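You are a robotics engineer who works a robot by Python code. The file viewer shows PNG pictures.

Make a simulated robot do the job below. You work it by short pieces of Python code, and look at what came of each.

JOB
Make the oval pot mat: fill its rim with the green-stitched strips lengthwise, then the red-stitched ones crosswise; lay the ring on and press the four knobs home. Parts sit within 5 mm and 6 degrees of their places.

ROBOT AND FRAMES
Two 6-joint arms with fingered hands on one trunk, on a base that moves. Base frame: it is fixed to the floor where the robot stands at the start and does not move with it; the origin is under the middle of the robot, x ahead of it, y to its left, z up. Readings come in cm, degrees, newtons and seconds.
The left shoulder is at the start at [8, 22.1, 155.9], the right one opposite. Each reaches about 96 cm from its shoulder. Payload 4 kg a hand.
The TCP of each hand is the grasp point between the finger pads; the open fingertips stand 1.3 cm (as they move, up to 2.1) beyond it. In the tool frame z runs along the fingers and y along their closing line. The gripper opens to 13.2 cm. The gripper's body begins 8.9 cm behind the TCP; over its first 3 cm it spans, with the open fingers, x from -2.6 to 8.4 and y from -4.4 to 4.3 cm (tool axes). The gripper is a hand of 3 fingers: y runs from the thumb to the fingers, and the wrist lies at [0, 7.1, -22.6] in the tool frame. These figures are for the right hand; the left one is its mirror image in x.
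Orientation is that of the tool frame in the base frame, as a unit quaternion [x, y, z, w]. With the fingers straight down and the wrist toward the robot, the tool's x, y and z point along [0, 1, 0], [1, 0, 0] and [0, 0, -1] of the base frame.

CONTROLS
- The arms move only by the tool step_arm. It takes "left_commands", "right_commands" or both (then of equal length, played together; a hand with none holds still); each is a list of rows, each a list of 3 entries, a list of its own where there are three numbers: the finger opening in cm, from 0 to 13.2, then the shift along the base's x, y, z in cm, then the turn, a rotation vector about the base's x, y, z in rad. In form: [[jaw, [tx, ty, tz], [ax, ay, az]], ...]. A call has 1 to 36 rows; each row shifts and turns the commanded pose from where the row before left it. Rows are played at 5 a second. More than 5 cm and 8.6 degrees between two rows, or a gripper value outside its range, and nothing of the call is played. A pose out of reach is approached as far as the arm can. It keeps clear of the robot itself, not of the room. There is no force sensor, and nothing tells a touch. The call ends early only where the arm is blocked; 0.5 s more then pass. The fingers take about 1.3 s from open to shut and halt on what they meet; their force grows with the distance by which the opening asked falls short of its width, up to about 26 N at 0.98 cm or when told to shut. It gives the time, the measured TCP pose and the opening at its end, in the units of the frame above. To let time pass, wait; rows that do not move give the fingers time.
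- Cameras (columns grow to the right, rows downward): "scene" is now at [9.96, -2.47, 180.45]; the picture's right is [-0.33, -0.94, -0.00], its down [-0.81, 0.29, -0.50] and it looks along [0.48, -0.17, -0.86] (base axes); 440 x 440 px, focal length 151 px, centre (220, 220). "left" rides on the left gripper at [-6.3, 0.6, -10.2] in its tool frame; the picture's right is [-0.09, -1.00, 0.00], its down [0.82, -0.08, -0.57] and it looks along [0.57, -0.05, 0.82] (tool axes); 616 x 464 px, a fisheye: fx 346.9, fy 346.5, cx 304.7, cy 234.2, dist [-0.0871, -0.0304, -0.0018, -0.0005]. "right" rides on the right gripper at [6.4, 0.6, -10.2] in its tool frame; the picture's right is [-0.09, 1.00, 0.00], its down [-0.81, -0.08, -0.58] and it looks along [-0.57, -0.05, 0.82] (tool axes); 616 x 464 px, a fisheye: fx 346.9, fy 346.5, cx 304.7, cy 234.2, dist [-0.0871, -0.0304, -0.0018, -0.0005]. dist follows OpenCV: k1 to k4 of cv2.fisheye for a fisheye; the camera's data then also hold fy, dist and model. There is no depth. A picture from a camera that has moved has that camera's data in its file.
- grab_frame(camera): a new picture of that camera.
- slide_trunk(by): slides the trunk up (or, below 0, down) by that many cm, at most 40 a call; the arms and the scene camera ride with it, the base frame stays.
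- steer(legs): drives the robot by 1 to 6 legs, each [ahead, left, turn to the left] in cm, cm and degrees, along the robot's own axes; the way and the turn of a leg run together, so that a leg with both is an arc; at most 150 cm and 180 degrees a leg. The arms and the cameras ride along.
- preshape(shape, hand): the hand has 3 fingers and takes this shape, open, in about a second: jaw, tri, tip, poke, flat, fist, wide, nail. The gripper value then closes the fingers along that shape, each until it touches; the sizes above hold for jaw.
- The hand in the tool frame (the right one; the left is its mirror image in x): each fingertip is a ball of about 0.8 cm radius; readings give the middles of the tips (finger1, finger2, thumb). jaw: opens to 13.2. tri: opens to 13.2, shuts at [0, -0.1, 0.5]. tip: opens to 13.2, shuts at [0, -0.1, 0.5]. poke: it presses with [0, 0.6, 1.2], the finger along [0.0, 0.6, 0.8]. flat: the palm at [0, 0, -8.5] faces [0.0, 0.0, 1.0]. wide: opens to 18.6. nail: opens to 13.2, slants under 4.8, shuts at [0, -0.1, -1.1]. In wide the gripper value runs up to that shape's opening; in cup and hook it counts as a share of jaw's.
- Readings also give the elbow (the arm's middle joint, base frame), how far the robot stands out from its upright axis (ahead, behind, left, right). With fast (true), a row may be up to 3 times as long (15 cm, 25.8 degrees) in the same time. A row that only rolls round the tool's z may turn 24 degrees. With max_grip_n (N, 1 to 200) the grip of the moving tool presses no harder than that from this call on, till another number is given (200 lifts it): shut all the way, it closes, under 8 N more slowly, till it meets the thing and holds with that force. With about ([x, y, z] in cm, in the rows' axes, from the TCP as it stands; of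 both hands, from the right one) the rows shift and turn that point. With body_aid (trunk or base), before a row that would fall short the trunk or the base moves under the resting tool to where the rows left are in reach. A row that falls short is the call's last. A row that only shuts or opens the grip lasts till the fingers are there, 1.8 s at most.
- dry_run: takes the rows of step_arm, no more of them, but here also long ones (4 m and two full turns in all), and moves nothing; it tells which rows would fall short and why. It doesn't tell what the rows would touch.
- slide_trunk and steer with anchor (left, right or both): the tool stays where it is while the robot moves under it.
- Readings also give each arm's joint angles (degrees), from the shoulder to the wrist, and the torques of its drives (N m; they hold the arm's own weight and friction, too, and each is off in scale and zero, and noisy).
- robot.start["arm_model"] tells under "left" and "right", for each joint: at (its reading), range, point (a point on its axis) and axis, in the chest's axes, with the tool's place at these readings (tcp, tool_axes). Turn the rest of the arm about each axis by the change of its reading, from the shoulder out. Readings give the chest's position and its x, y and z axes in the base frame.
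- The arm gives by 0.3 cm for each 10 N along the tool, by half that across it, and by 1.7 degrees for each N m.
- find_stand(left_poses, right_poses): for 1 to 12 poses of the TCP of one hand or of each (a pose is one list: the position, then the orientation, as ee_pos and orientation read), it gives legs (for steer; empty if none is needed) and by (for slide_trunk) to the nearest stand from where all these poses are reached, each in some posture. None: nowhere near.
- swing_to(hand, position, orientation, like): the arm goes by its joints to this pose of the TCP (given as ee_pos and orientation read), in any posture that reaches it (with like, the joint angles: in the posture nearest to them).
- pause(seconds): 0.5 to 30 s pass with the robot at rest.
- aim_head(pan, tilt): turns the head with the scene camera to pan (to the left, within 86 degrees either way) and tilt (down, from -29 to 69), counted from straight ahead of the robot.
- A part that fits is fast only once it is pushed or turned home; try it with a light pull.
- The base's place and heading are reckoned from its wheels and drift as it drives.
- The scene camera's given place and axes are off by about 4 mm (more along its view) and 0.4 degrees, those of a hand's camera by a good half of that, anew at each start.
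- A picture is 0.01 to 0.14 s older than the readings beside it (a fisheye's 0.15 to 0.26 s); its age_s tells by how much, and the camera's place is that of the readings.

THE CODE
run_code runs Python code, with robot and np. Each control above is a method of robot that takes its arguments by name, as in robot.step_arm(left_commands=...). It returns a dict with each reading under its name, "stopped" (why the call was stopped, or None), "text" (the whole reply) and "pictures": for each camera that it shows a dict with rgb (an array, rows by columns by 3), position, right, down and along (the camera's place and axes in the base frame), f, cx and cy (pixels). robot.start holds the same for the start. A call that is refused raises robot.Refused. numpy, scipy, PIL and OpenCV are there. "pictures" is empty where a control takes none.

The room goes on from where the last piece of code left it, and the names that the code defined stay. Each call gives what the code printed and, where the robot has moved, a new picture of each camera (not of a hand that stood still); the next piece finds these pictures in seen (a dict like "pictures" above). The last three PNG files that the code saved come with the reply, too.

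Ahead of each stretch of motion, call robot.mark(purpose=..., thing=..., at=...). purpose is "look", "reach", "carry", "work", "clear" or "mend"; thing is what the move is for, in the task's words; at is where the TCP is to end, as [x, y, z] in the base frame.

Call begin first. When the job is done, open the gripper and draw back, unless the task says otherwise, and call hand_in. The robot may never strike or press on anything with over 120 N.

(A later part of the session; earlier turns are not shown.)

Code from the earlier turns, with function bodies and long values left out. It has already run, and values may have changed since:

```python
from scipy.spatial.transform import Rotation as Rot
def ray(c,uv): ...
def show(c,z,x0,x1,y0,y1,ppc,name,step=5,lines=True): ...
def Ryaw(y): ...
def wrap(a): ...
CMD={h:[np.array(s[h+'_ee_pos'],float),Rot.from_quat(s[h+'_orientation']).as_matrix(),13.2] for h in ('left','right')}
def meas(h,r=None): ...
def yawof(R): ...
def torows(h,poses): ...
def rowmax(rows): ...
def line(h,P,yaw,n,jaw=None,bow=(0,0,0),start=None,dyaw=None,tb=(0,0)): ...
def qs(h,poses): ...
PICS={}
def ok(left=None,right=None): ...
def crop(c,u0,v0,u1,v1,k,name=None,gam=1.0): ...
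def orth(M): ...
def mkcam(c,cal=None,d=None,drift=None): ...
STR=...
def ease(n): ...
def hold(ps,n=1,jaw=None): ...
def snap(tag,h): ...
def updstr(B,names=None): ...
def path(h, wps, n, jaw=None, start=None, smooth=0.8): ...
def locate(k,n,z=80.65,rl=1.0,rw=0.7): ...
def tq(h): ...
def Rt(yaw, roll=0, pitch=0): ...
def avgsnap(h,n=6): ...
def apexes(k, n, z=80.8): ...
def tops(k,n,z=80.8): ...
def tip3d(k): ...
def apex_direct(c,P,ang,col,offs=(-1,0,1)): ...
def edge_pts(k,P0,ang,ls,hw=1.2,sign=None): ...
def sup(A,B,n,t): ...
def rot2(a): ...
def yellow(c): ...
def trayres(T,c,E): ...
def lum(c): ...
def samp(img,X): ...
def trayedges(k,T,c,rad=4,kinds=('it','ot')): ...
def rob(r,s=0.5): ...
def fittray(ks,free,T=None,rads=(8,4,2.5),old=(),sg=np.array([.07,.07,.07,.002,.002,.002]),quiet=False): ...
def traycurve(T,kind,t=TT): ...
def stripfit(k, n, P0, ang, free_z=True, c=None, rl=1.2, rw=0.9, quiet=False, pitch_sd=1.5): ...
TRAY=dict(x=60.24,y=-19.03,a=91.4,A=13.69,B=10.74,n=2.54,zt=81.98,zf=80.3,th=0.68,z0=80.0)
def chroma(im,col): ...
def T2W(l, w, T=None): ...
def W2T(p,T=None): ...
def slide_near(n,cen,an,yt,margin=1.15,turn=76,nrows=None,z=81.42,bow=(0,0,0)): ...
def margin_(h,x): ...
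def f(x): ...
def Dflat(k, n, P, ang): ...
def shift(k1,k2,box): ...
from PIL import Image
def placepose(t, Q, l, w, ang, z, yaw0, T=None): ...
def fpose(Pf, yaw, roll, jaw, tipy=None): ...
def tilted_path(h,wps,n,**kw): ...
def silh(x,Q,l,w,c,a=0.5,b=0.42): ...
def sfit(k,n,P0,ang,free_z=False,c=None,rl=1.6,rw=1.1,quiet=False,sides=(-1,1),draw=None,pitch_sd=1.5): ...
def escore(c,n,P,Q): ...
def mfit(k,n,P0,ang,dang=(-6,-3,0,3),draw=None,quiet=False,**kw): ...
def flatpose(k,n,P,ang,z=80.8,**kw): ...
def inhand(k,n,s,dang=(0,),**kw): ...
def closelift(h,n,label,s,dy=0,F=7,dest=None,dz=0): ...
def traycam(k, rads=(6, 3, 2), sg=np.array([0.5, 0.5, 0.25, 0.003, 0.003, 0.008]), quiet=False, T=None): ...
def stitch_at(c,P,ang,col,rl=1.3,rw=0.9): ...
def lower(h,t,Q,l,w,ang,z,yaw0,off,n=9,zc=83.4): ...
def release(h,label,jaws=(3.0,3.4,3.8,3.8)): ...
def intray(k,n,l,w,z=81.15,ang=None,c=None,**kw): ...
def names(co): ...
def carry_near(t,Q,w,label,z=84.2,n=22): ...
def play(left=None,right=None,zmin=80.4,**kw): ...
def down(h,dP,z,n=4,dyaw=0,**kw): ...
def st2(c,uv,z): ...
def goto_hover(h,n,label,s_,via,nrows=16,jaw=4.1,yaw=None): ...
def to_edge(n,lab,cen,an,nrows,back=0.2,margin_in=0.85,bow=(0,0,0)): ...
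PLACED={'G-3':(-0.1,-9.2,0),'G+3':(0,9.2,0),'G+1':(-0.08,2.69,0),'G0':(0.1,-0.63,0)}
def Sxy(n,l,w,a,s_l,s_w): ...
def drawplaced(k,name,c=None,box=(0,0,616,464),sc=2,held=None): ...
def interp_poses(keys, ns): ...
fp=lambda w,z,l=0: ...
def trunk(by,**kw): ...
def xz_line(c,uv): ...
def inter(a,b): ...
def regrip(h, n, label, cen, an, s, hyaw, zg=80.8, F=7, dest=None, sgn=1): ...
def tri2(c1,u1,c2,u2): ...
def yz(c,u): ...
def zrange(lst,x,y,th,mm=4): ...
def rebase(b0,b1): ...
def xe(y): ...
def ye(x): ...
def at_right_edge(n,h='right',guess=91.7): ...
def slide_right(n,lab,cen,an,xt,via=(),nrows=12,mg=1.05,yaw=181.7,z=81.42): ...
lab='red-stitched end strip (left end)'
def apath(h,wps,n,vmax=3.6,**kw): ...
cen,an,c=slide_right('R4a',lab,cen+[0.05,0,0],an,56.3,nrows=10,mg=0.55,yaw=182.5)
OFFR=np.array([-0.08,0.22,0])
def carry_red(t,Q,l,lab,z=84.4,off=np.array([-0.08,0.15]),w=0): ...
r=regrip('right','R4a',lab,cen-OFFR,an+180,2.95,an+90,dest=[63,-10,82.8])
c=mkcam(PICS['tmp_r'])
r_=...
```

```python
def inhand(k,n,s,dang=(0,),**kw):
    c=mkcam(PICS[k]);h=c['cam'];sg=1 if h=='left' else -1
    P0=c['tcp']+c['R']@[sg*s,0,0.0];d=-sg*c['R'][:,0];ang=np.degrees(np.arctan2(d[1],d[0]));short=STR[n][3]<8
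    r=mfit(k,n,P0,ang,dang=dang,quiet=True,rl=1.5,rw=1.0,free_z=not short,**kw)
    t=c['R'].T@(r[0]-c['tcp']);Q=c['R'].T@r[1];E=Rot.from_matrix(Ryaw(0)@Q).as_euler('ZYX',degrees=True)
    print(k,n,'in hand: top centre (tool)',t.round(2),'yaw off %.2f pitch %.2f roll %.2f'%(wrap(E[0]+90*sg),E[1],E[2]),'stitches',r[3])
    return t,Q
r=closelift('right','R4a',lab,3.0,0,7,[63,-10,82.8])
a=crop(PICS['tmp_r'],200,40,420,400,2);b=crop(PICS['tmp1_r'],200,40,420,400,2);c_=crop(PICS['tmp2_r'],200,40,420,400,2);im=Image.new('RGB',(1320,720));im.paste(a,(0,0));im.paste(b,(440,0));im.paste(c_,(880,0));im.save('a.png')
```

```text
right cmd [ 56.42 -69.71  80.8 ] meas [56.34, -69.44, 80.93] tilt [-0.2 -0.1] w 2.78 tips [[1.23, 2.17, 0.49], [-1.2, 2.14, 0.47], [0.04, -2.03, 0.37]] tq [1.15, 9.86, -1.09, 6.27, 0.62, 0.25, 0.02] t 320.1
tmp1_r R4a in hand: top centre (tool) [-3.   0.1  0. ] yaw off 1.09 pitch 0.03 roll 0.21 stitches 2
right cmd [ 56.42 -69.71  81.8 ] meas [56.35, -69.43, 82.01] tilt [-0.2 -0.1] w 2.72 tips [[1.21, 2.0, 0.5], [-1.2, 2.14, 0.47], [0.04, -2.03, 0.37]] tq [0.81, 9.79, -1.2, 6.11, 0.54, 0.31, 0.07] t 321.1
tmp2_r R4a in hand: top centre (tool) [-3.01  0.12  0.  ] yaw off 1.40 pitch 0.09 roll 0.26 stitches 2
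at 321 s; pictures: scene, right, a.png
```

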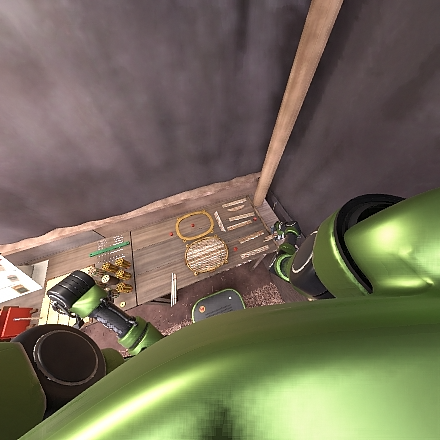

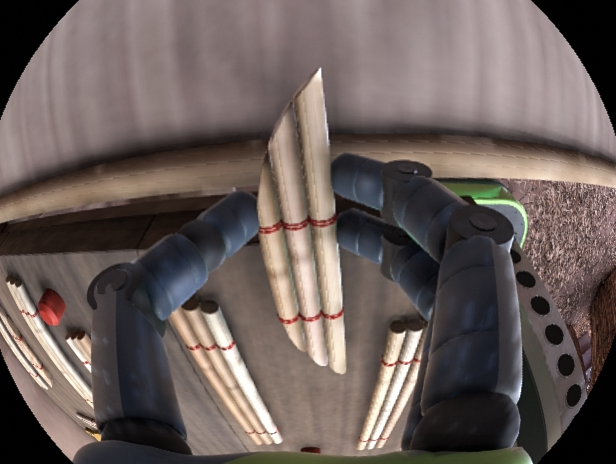

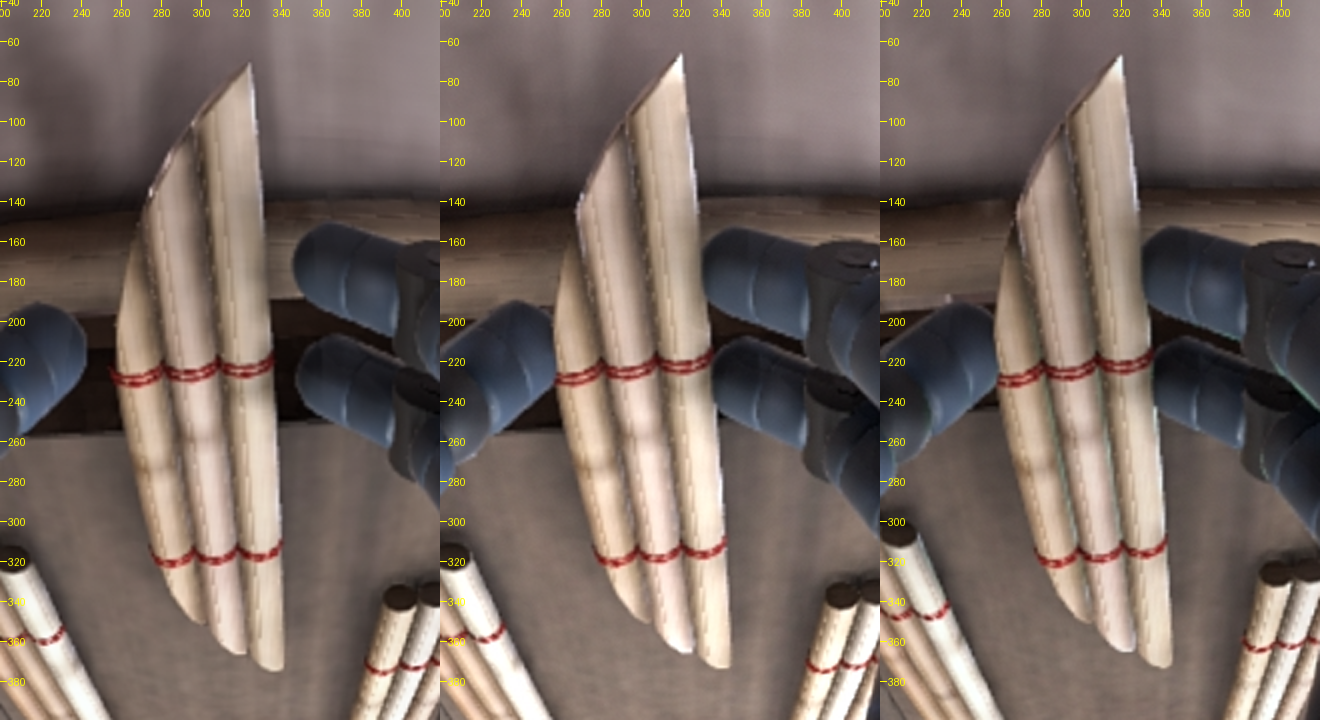

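```python
t,Q=r;k=carry_red(t,Q,9.6,lab,z=84.0);drawplaced(k,'a.png',held=('R4a',t,Q));c=traycam(k);print(W2T(c['tcp']+c['R']@t))
```

```text
rows 29 margin 41.1
right cmd [62.96 -9.98 84.  ] meas [63.04, -9.7, 83.96] tilt [ 0.2 -0.1] w 2.72 tips [[1.22, 1.98, 0.43], [-1.15, 1.99, 0.45], [-0.05, -2.1, 0.37]] tq [0.94, 10.86, -1.05, 6.43, 0.82, 0.32, -0.01] t 327.2
held at [9.72 0.2 ] [63.08 -9.71 83.95]
hov_r d [ 0.09 -0.37  0.03] [-0.12 -0.03 -0.01] sd [0.07 0.05 0.05] n 86 mad 0.73 tcp [ 63.17 -10.08  83.98]
[9.34152616 0.27875664]
at 327 s; pictures: scene, right, a.png
```

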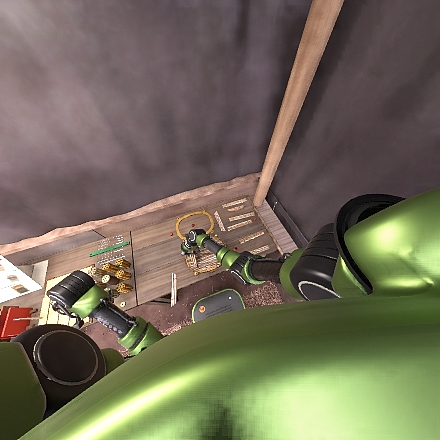

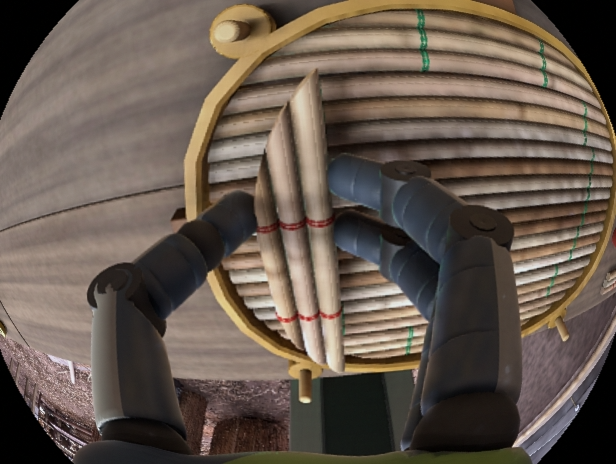

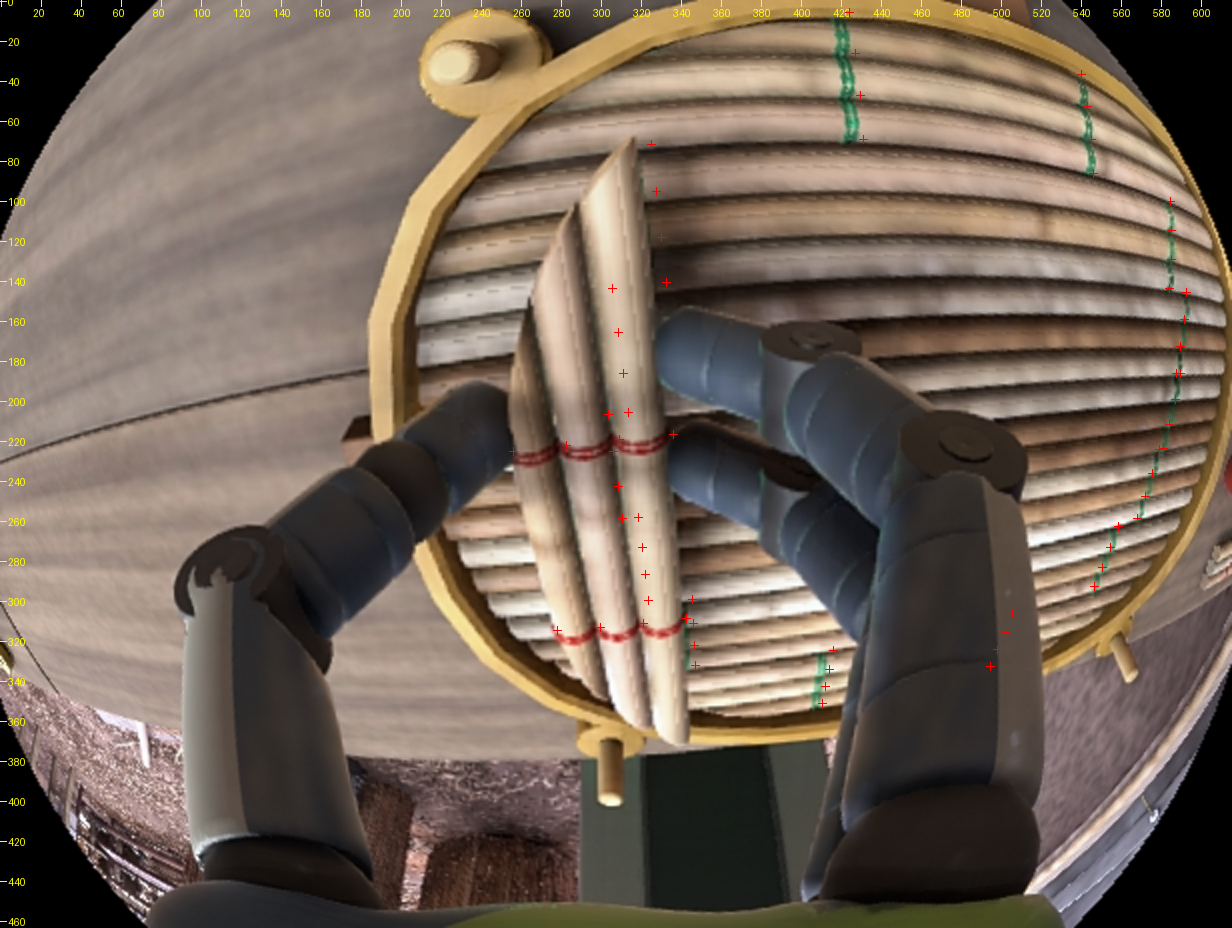

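```python
OFT=np.array([0.17,-0.1,0])   # true minus commanded TCP of the right hand over the tray
yr=TRAY['a']+180
def fr(l,z,w=0,roll=-20): return fpose(np.r_[T2W(l,w),z]-OFT,yr,roll,3.8)
down('right',(-0.28,0.1),82.8,n=3)
P,R,_=CMD['right'];rel=[(P,R,3.0),(P,R,3.4),(P,R,3.8)]
keys=[(P,R,3.8),fr(6.65,82.4,1.5,-10),fr(6.7,82.27),fr(9.3,82.25),fr(9.98,82.25)]
p=hold(rel+interp_poses(keys,[2,2,4,2]),1);print([x[0].round(1).tolist() for x in p])
if ok(right=p):
    robot.mark(purpose='carry',thing=lab+', against the rim',at=p[-1][0].round(1).tolist());play(right=p);tq('right')
    k=snap('K3','right');PICS[k]['rgb']=avgsnap('right',4);c=traycam(k);intray(k,'R4a',12.2,0,82.1,ang=1.5,c=c,rl=0.8,rw=0.6,sides=())
```

```text
right cmd [62.68 -9.88 82.8 ] meas [62.67, -9.63, 82.83] tilt [ 0.2 -0.1] w 2.72 tips [[1.22, 1.98, 0.43], [-1.15, 1.99, 0.45], [-0.05, -2.1, 0.37]] tq [1.08, 10.88, -1.1, 6.23, 0.78, 0.32, -0.01] t 328.8
[[62.7, -9.9, 82.8], [62.7, -9.9, 82.8], [62.7, -9.9, 82.8], [61.9, -10.1, 83.1], [61.2, -10.2, 83.3], [60.5, -10.3, 83.5], [59.8, -10.3, 83.6], [59.7, -9.8, 83.6], [59.7, -9.1, 83.6], [59.7, -8.5, 83.6], [59.6, -7.9, 83.6], [59.6, -7.5, 83.6], [59.6, -7.2, 83.6], [59.6, -7.2, 83.6]]
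right cmd [59.63 -7.16 83.63] meas [59.58, -6.89, 83.71] tilt [-0.6 19.5] w 3.86 tips [[1.19, 2.56, 0.55], [-1.18, 2.62, 0.51], [-0.04, -2.78, 0.39]] tq [0.9, 9.21, -1.09, 6.16, 1.05, 0.05, 0.05] t 332.4
K3_r d [ 0.24 -0.61 -0.05] [-0.02  0.01  0.01] sd [0.16 0.07 0.12] n 56 mad 0.63 tcp [59.86 -7.56 83.62]
K3_r R4a l,w [11.97  0.21] z 82.10 ang off 0.37 pitch -0.00 stitches 2
at 332 s; pictures: scene, right
```

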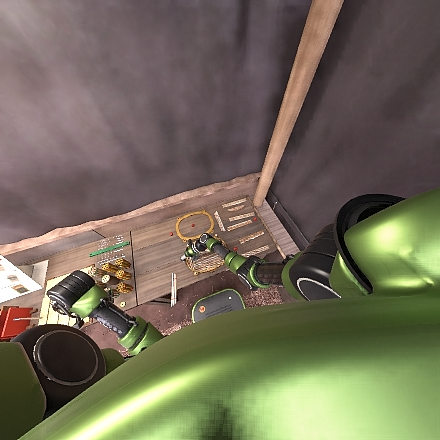

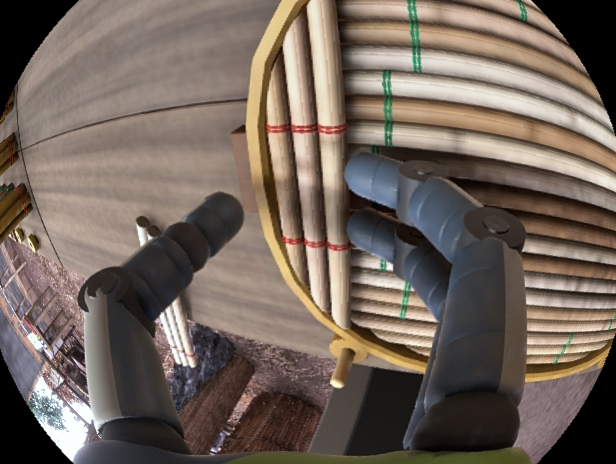

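```python
crop(PICS['K3_r'],220,0,420,360,4,'a.png')
PLACED['R4a']=(11.97,0.2,0);drawplaced('K3_r','b.png',c=c)
```

```text
at 332 s; pictures: a.png, b.png
```

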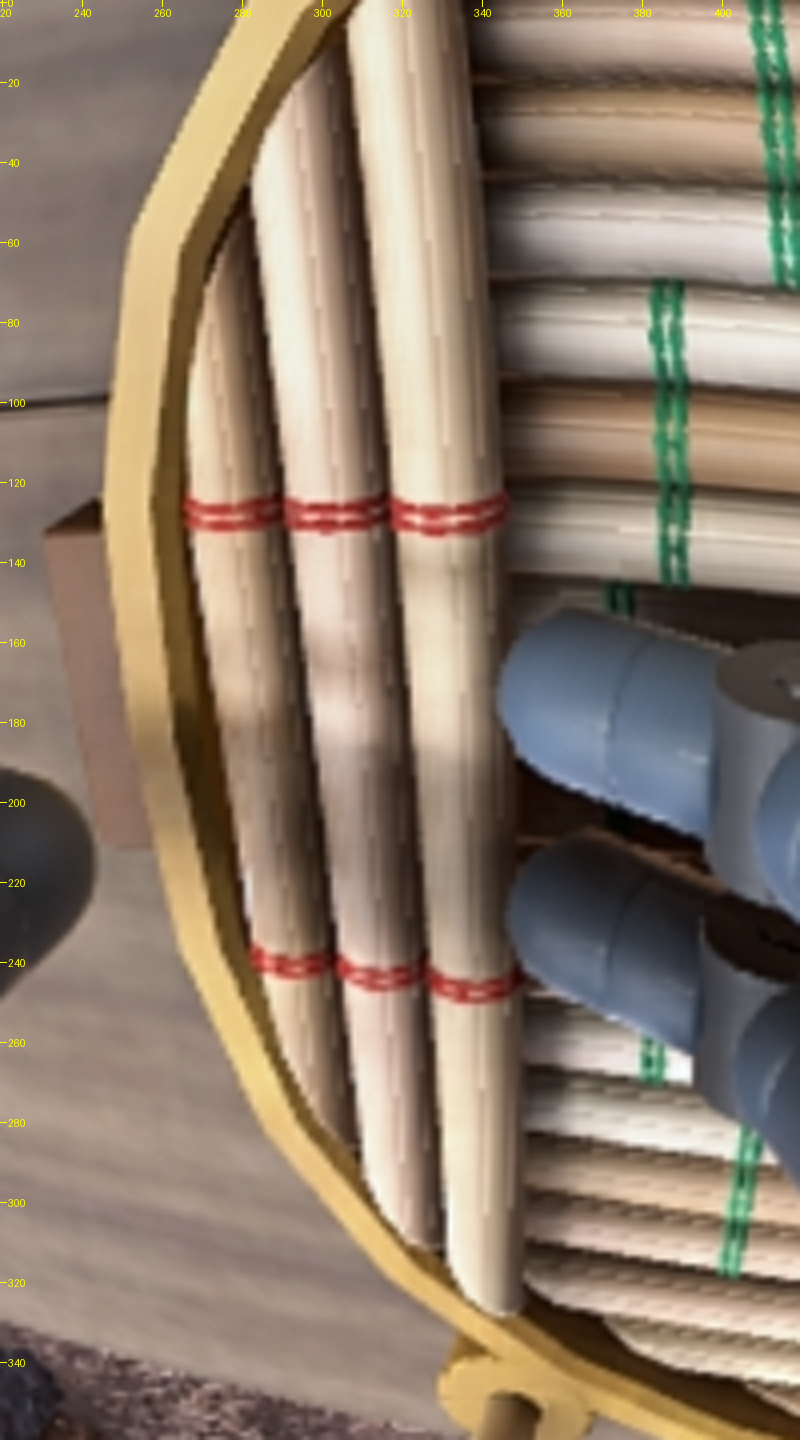

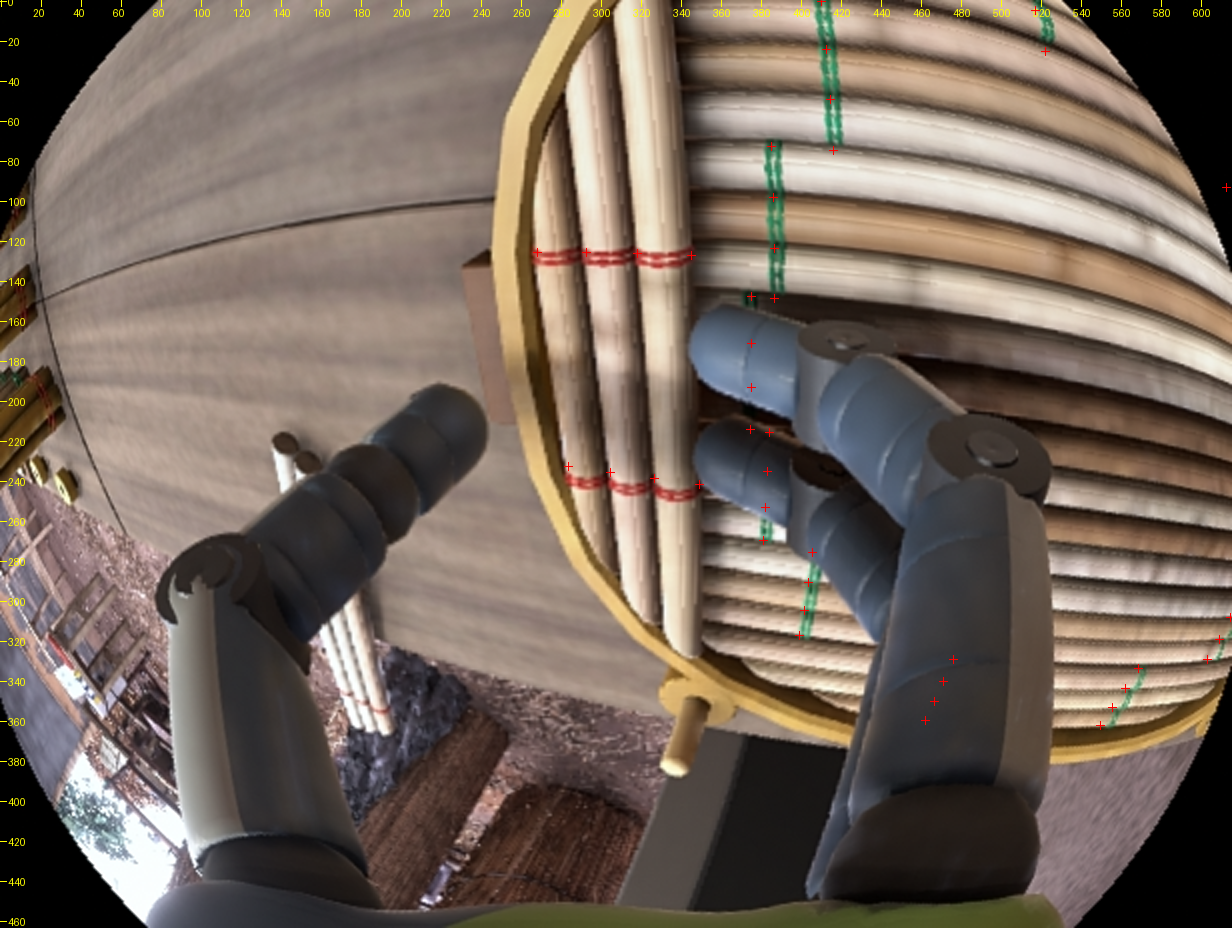

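```python
p=hold([fr(10.15,82.25),fr(10.28,82.25)],1);play(right=p);tq('right')
k=snap('K4','right');PICS[k]['rgb']=avgsnap('right',4);c=traycam(k);l_,w_=intray(k,'R4a',12.2,0,82.1,ang=1.5,c=c,rl=0.8,rw=0.6,sides=());PLACED['R4a']=(l_,w_,0);crop(PICS[k],220,0,420,360,3,'a.png')
```

```text
right cmd [59.62 -6.86 83.63] meas [59.54, -6.51, 83.71] tilt [-0.6 19.5] w 3.9 tips [[1.3, 2.83, 0.5], [-1.21, 2.81, 0.44], [-0.04, -2.78, 0.39]] tq [0.68, 9.39, -1.18, 6.58, 1.19, -0.05, 0.03] t 333.3
K4_r d [ 0.16 -0.62 -0.06] [-0.01  0.01 -0.02] sd [0.1  0.06 0.08] n 54 mad 0.78 tcp [59.76 -7.19 83.64]
K4_r R4a l,w [12.17  0.11] z 82.10 ang off -0.51 pitch -0.00 stitches 2
at 333 s; pictures: scene, a.png
```

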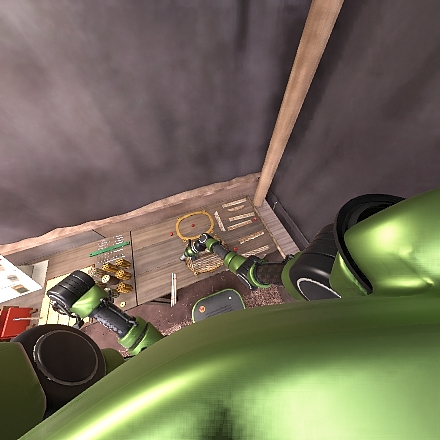

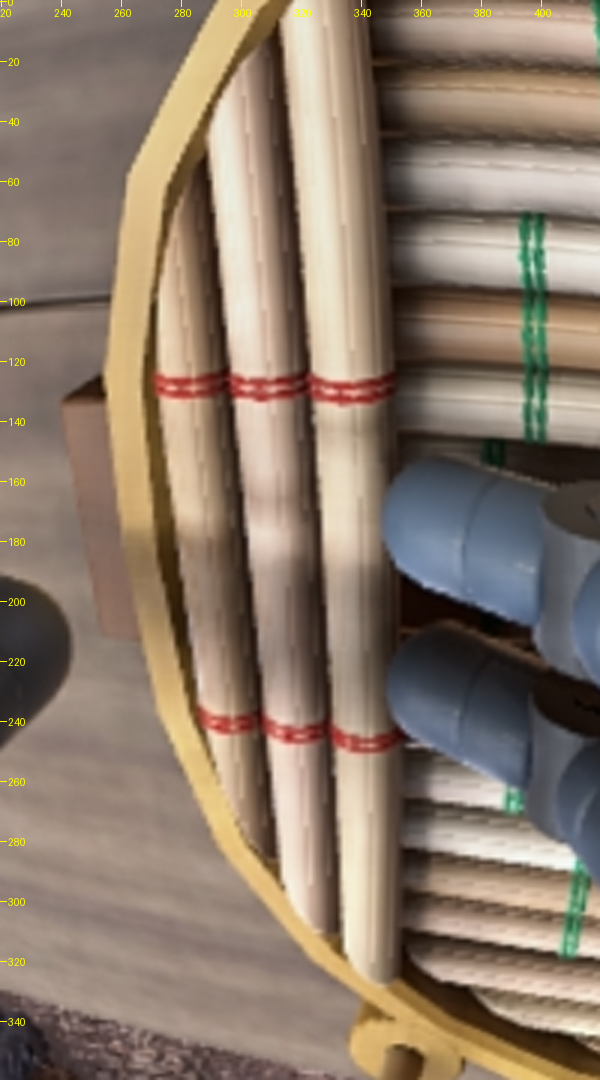

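```python
OFR=np.array([0.17,-0.33,0])
def fr(l,z,w=0,roll=-20): return fpose(np.r_[T2W(l,w),z]-OFR,yr,roll,3.8)
lab='red-stitched strip (second from the left end)';P0,Rc0,_=CMD['right'];s_=STR['R2b'];H=np.array([s_[0],s_[1]-0.15,85.0])
keys=[(P0,Rc0,3.8),(P0+[0,-0.5,1.0],Rc0,3.8),(P0+[1,-4,5],Rt(262,-13),3.8),(np.array([71,-42,94]),Rt(195),3.8)]
p=interp_poses(keys,[1,3,13]);print(rowmax(torows('right',p)))
if ok(right=p):
    robot.mark(purpose='reach',thing=lab,at=[73.4,-50,81.4]);play(right=p);trunk(-6.5)
    p=hold(line('right',H,181,6,jaw=3.8),1)
    if ok(right=p):
        play(right=p);tq('right');k=snap('L1','right');PICS[k]['rgb']=avgsnap('right',3);cen,an=flatpose(k,'R2b',s_[:2],90.8,dang=(0,));print(cen,an)
        for n in ('R1a',): flatpose(k,n,STR[n][:2],STR[n][2],dang=(0,))
        show(mkcam(PICS[k]),80.4,60,96,-66,-30,26,'a.png',step=2)
```

```text
(np.float64(2.56), np.float64(5.24))
left cmd [ 44.39  26.6  107.8 ] meas [ 44.02  26.69 107.8 ]
right cmd [ 71.  -42.   87.5] meas [ 71.19 -41.56  87.75]
chest [16.57, -14.74, 150.95] None
right cmd [ 73.42 -50.13  85.  ] meas [73.62, -49.7, 85.28] tilt [ 0.2 -0.1] w 3.82 tips [[1.27, 2.73, 0.55], [-1.21, 2.71, 0.61], [-0.04, -2.78, 0.39]] tq [1.09, 10.13, -1.11, 7.46, 0.27, 0.72, 0.06] t 340.9
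score 0.40 L1_r R2b top centre [ 73.41 -49.69  80.8 ] ang 90.33 pitch -0.00 roll -0.00 stitches 2 edges 60 med 0.25 mad 0.30
[ 73.18141765 -50.04852678  80.80040044] 90.3263812786905
score 0.30 L1_r R1a top centre [ 79.61 -55.63  80.8 ] ang 85.62 pitch 0.00 roll 0.00 stitches 0 edges 47 med 0.04 mad 0.16
at 341 s; pictures: scene, right, left, a.png
```

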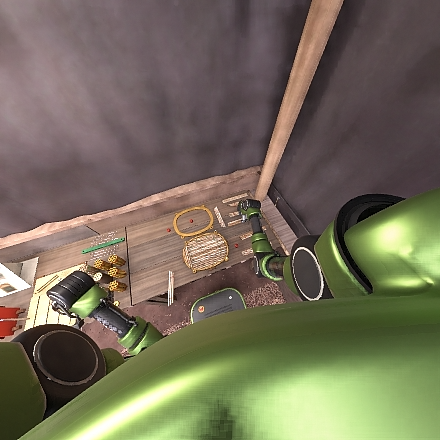

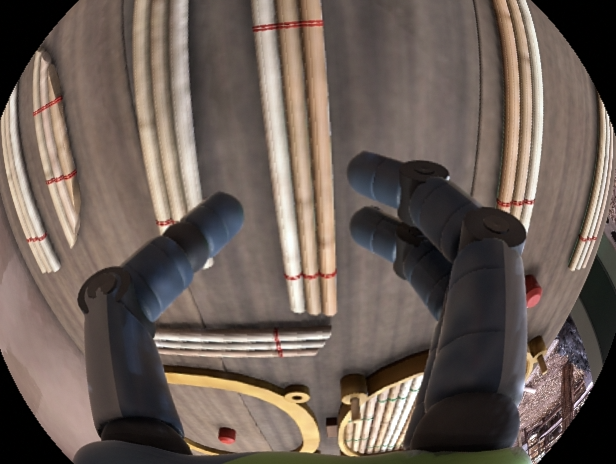

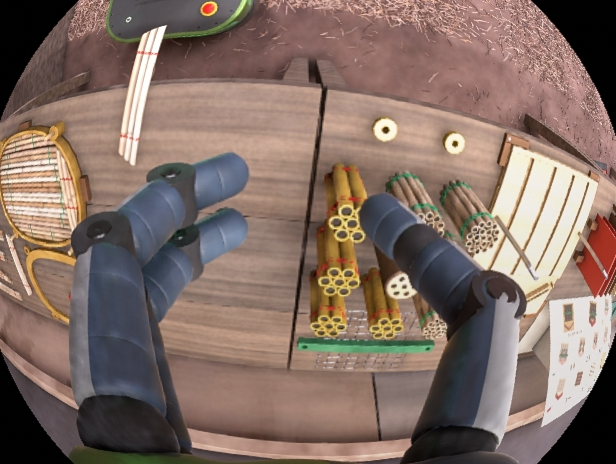

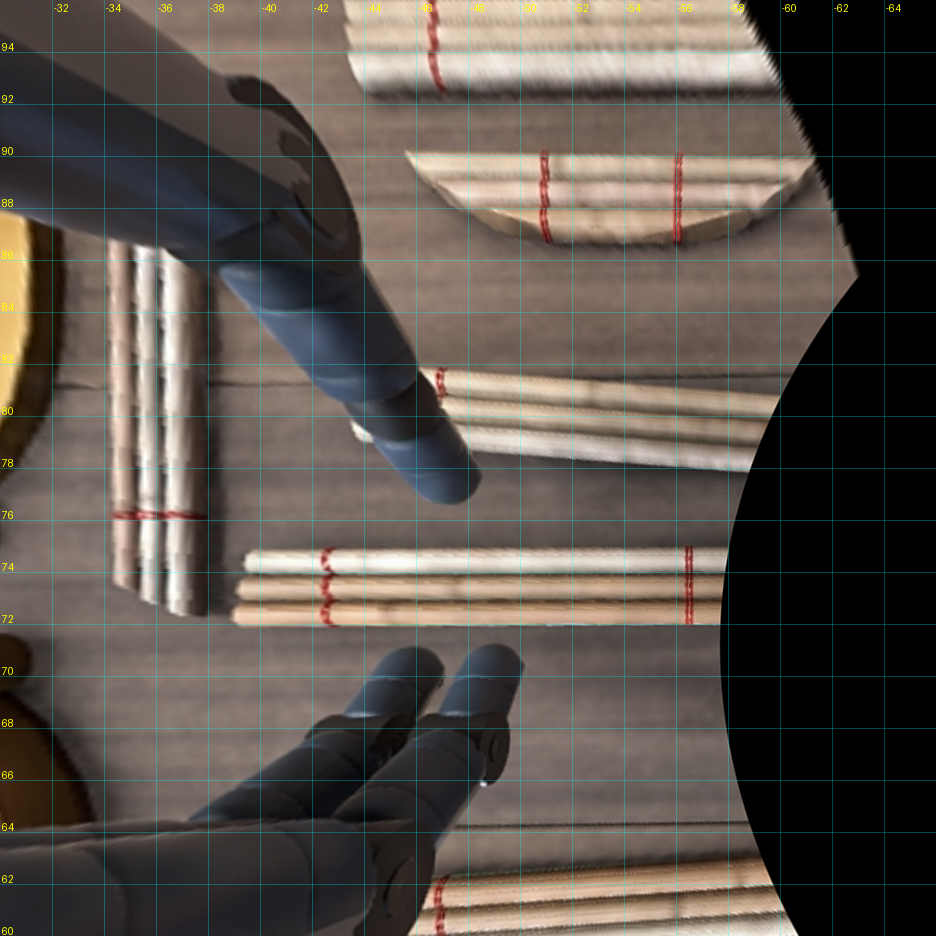

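```python
def rebase_hand(h,k,want):
    m=(meas(h)[0]+mkcam(PICS[k])['tcp'])/2;d=m-CMD[h][0]-want;CMD[h][0]=CMD[h][0]+d;print('rebased by',d.round(2));return d
d_=rebase_hand('right','L1_r',np.array([-0.03,0.2,-0.02]));cen=cen+d_*[1,1,0]
cen,an,c=slide_right('R2b',lab,cen,90.5,67.9,via=[(68.6,-50.8,181.5),(67.8,-56,181.6)],nrows=15,mg=0.6)
```

```text
rebased by [0.25 0.2  0.28]
joint margin 17.7
right cmd [ 67.9  -66.56  81.42] meas [67.68, -66.48, 81.41] tilt [0.3 0. ] w 2.66 tips [[1.21, 2.11, 0.55], [-1.19, 2.1, 0.4], [-0.08, -2.24, 0.38]] tq [2.0, 11.01, -1.06, 6.1, 0.22, 0.65, -0.08] t 346.3
score 0.39 edge_r R2b top centre [ 67.71 -66.27  80.8 ] ang 92.35 pitch -0.01 roll -0.00 stitches 2 edges 48 med -0.17 mad 0.47
tcp [ 67.77 -66.52  81.42] edge pts [[58.91, -67.48], [59.91, -67.47], [60.91, -67.44], [74.9, -67.03], [75.9, -67.01], [76.9, -67.0]] edge -67.24 (map -67.17) margin 0.97
at 346 s; pictures: scene, right, a.png
```

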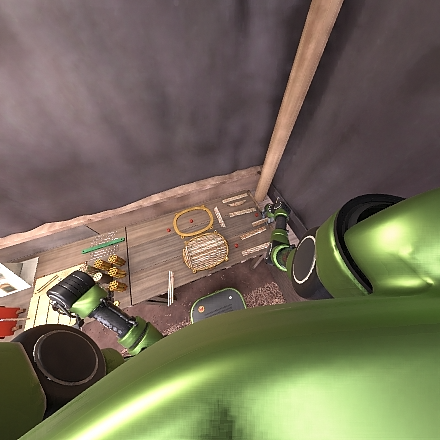

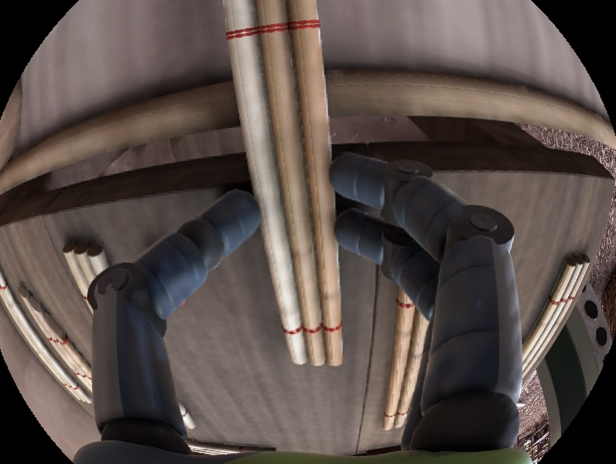

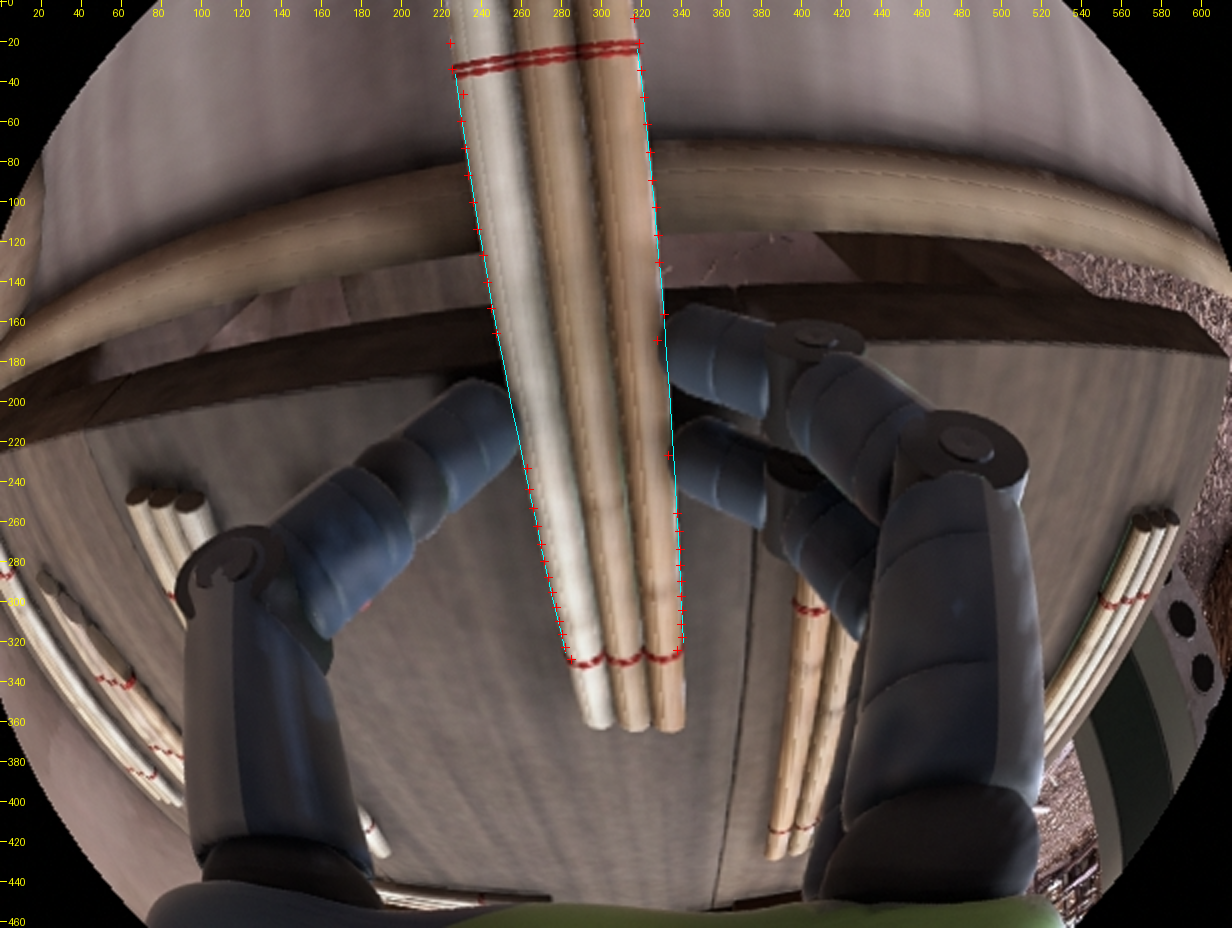

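```python
OFFR=np.array([-0.15,0.08,0])
def hovercheck(k,t,Q,n,name='a.png'):
    c=traycam(k);p_=W2T(c['tcp']+c['R']@t);d=c['R']@Q[:,0];a_=(np.degrees(np.arctan2(d[1],d[0]))-TRAY['a']+90+90)%180-90
    print('true l,w',p_.round(2),'ang off %.2f'%a_,'true-cmd',(c['tcp']-CMD[c['cam']][0]).round(2));drawplaced(k,name,c=c,held=(n,t,Q));return p_,a_
r=regrip('right','R2b',lab,cen-OFFR,an+180,3.1,an+90,dest=[63,-14,82.8])
if r is not None and abs(r[0][2]+0.05)<0.35:
    t,Q=r;k=carry_red(t,Q,5.65,lab,z=84.0,off=np.array([0.05,-0.2]));p_,a_=hovercheck(k,t,Q,'R2b')
```

```text
right cmd [ 67.99 -69.45  80.8 ] meas [67.97, -69.31, 80.7] tilt [ 0. -0.] w 3.8 tips [[1.28, 2.71, 0.42], [-1.22, 2.8, 0.66], [-0.01, -2.81, 0.43]] tq [0.94, 12.42, -1.07, 7.18, 0.47, 0.33, 0.05] t 349.4
tmp_r R2b in hand: top centre (tool) [-3.23  0.24 -0.36] yaw off -0.81 pitch -0.44 roll 0.03 stitches 2
z 80.70275445582337
CHECK
at 349 s; pictures: scene, right
```

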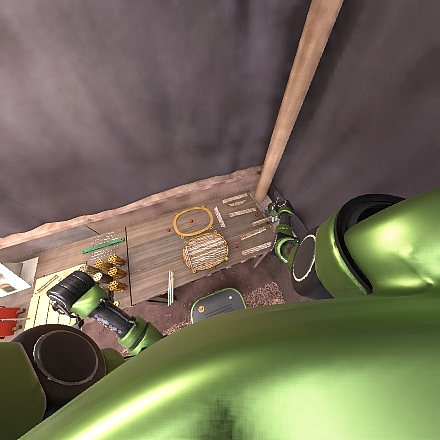

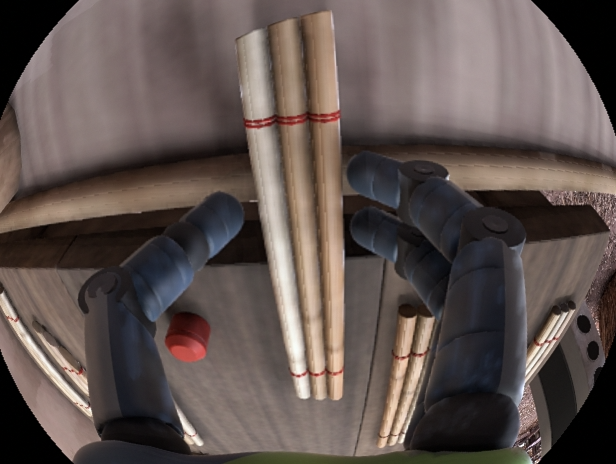

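```python
for kk in ('tmp_r',):
    c=mkcam(PICS[kk]);r_=sfit(kk,'R2b',(67.7,-66.3,80.8),92,free_z=True,pitch_sd=0.2);print(c['R'].T@(r_[0]-c['tcp']))
CMD['right'][0]=CMD['right'][0]-[0,0,0.05]
r=closelift('right','R2b',lab,3.2,0.2,7,[63,-14,82.8],dz=0.12)
```

```text
tmp_r R2b top centre [ 67.67 -66.17  81.04] ang 91.87 pitch 0.11 roll 0.02 stitches 2 edges 54 med 0.46 mad 0.48
[-3.25126678  0.23986276 -0.32410832]
right cmd [ 67.79 -69.45  80.87] meas [67.71, -69.37, 80.83] tilt [ 0. -0.] w 2.9 tips [[1.22, 2.23, 0.53], [-1.21, 2.12, 0.53], [0.02, -2.13, 0.33]] tq [1.18, 12.8, -1.06, 6.98, 0.6, 0.41, 0.03] t 351.0
tmp1_r R2b in hand: top centre (tool) [-3.13  0.07 -0.23] yaw off -1.03 pitch 0.22 roll 0.48 stitches 2
right cmd [ 67.79 -69.45  81.87] meas [67.57, -69.42, 81.78] tilt [0.2 0. ] w 2.88 tips [[1.22, 2.23, 0.53], [-1.21, 2.12, 0.53], [0.02, -2.13, 0.33]] tq [1.45, 12.16, -1.03, 7.25, 0.52, 0.35, 0.06] t 352.0
tmp2_r R2b in hand: top centre (tool) [-3.15  0.08 -0.19] yaw off -0.86 pitch 0.22 roll 0.39 stitches 2
at 352 s; pictures: scene, right
```

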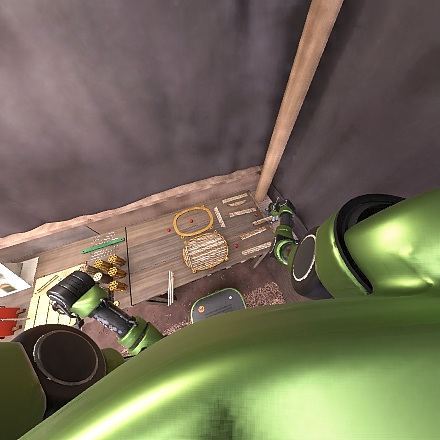

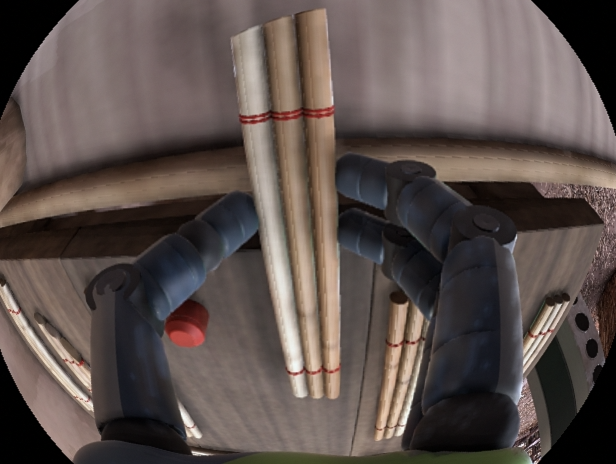

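```python
k=snap('held','right');PICS[k]['rgb']=avgsnap('right',8);c=mkcam(PICS[k])
a=crop(PICS[k],220,0,350,140,6);b=crop(PICS[k],270,345,360,415,9);im=Image.new('RGB',(1600,840));im.paste(a,(0,0));im.paste(b,(790,0));im.save('a.png')
def intool(c,uv,z):
    d=c['R'].T@ray(c,np.array(uv,float));p=c['R'].T@(c['position']-c['tcp']);return (p+d*(z-p[2])/d[2])[:2].round(2)
for z in (-0.2,0,0.2): print(z,[intool(c,u,z).tolist() for u in ((287,113.5),(316,372),(279,20),(317,399))])
cg=mkcam(PICS['J3_r'])
for z in (-0.2,0,0.2): print('G2b',z,[intool(cg,u,z).tolist() for u in ((277,75.5),(317,380),(321,409.5))])
```

```text
-0.2 [[3.72, 0.24], [-9.91, 0.12], [6.78, 0.32], [-13.35, -0.05]]
0 [[3.67, 0.23], [-10.23, 0.1], [6.79, 0.31], [-13.74, -0.07]]
0.2 [[3.62, 0.21], [-10.55, 0.09], [6.8, 0.3], [-14.13, -0.09]]
G2b -0.2 [[4.97, 0.08], [-10.83, 0.12], [-15.08, 0.11]]
G2b 0 [[4.95, 0.06], [-11.16, 0.1], [-15.5, 0.1]]
G2b 0.2 [[4.92, 0.04], [-11.5, 0.08], [-15.92, 0.08]]
at 352 s; pictures: a.png
```

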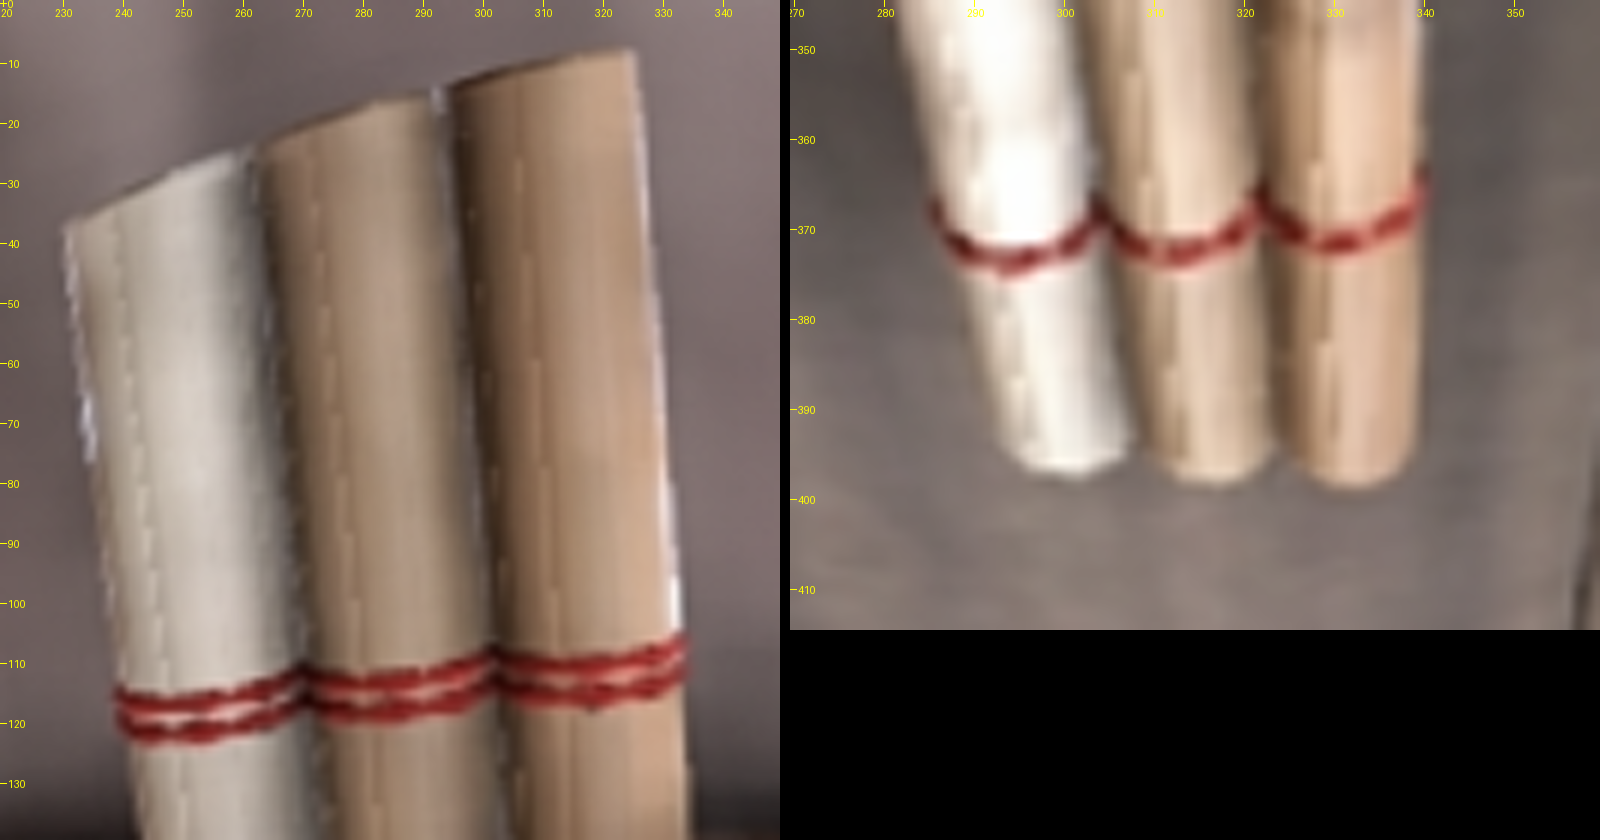

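```python
def regrip(h,n,label,cen,an,s,hyaw,zg=80.83,F=7,dest=None,sgn=1):
    P0,Rc0,_=CMD[h];u=np.array([np.cos(np.radians(an)),np.sin(np.radians(an)),0]);cen=np.array([cen[0],cen[1],0.])
    G_=cen+s*u;G_[2]=zg
    p=[(P0,Rc0,3.8)]
    p+=path(h,[((*(cen+(s-0.2)*u)[:2],P0[2]),hyaw,3.8),(G_,hyaw,3.8)],6,start=p[-1],smooth=0.5)
    p=hold(p,1)
    if not ok(**{h:p}): return
    robot.mark(purpose='reach',thing=label,at=G_.round(1).tolist())
    play(**{h:p},max_grip_n=F);tq(h);k=snap('tmp',h);r=inhand(k,n,s*sgn,dang=(-2,0,2));zm=(mkcam(PICS[k])['tcp'][2]+meas(h)[0][2])/2;print('z',zm)
    if abs(r[0][1])>0.4 or abs(abs(r[0][0])-s)>0.7 or not -0.5<r[0][2]<0.45 or not 80.6<zm<81.05: print('CHECK');return
    dz=80.84-zm;return closelift(h,n,label,s*sgn,r[0][1],F,dest,dz=dz if abs(dz)>0.08 else 0)
t,Q=r;k=carry_red(t,Q,5.65,lab,z=84.0,off=np.array([0.05,-0.2]));p_,a_=hovercheck(k,t,Q,'R2b')
```

```text
rows 26 margin 34.4
right cmd [ 63.06 -13.5   84.  ] meas [62.96, -13.66, 83.98] tilt [0.1 0.1] w 2.85 tips [[1.15, 2.08, 0.44], [-1.21, 2.12, 0.53], [0.0, -2.24, 0.43]] tq [1.48, 8.62, -1.13, 7.57, 0.87, 0.28, 0.0] t 358.3
held at [ 5.69 -0.18] [ 62.93 -13.65  83.97]
hov_r d [ 0.15 -0.41 -0.08] [-0.04 -0.01 -0.15] sd [0.04 0.07 0.04] n 110 mad 0.66 tcp [ 63.08 -14.06  83.89]
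true l,w [ 5.29 -0.04] ang off 0.06 true-cmd [ 0.02 -0.56 -0.11]
at 358 s; pictures: scene, right, a.png
```

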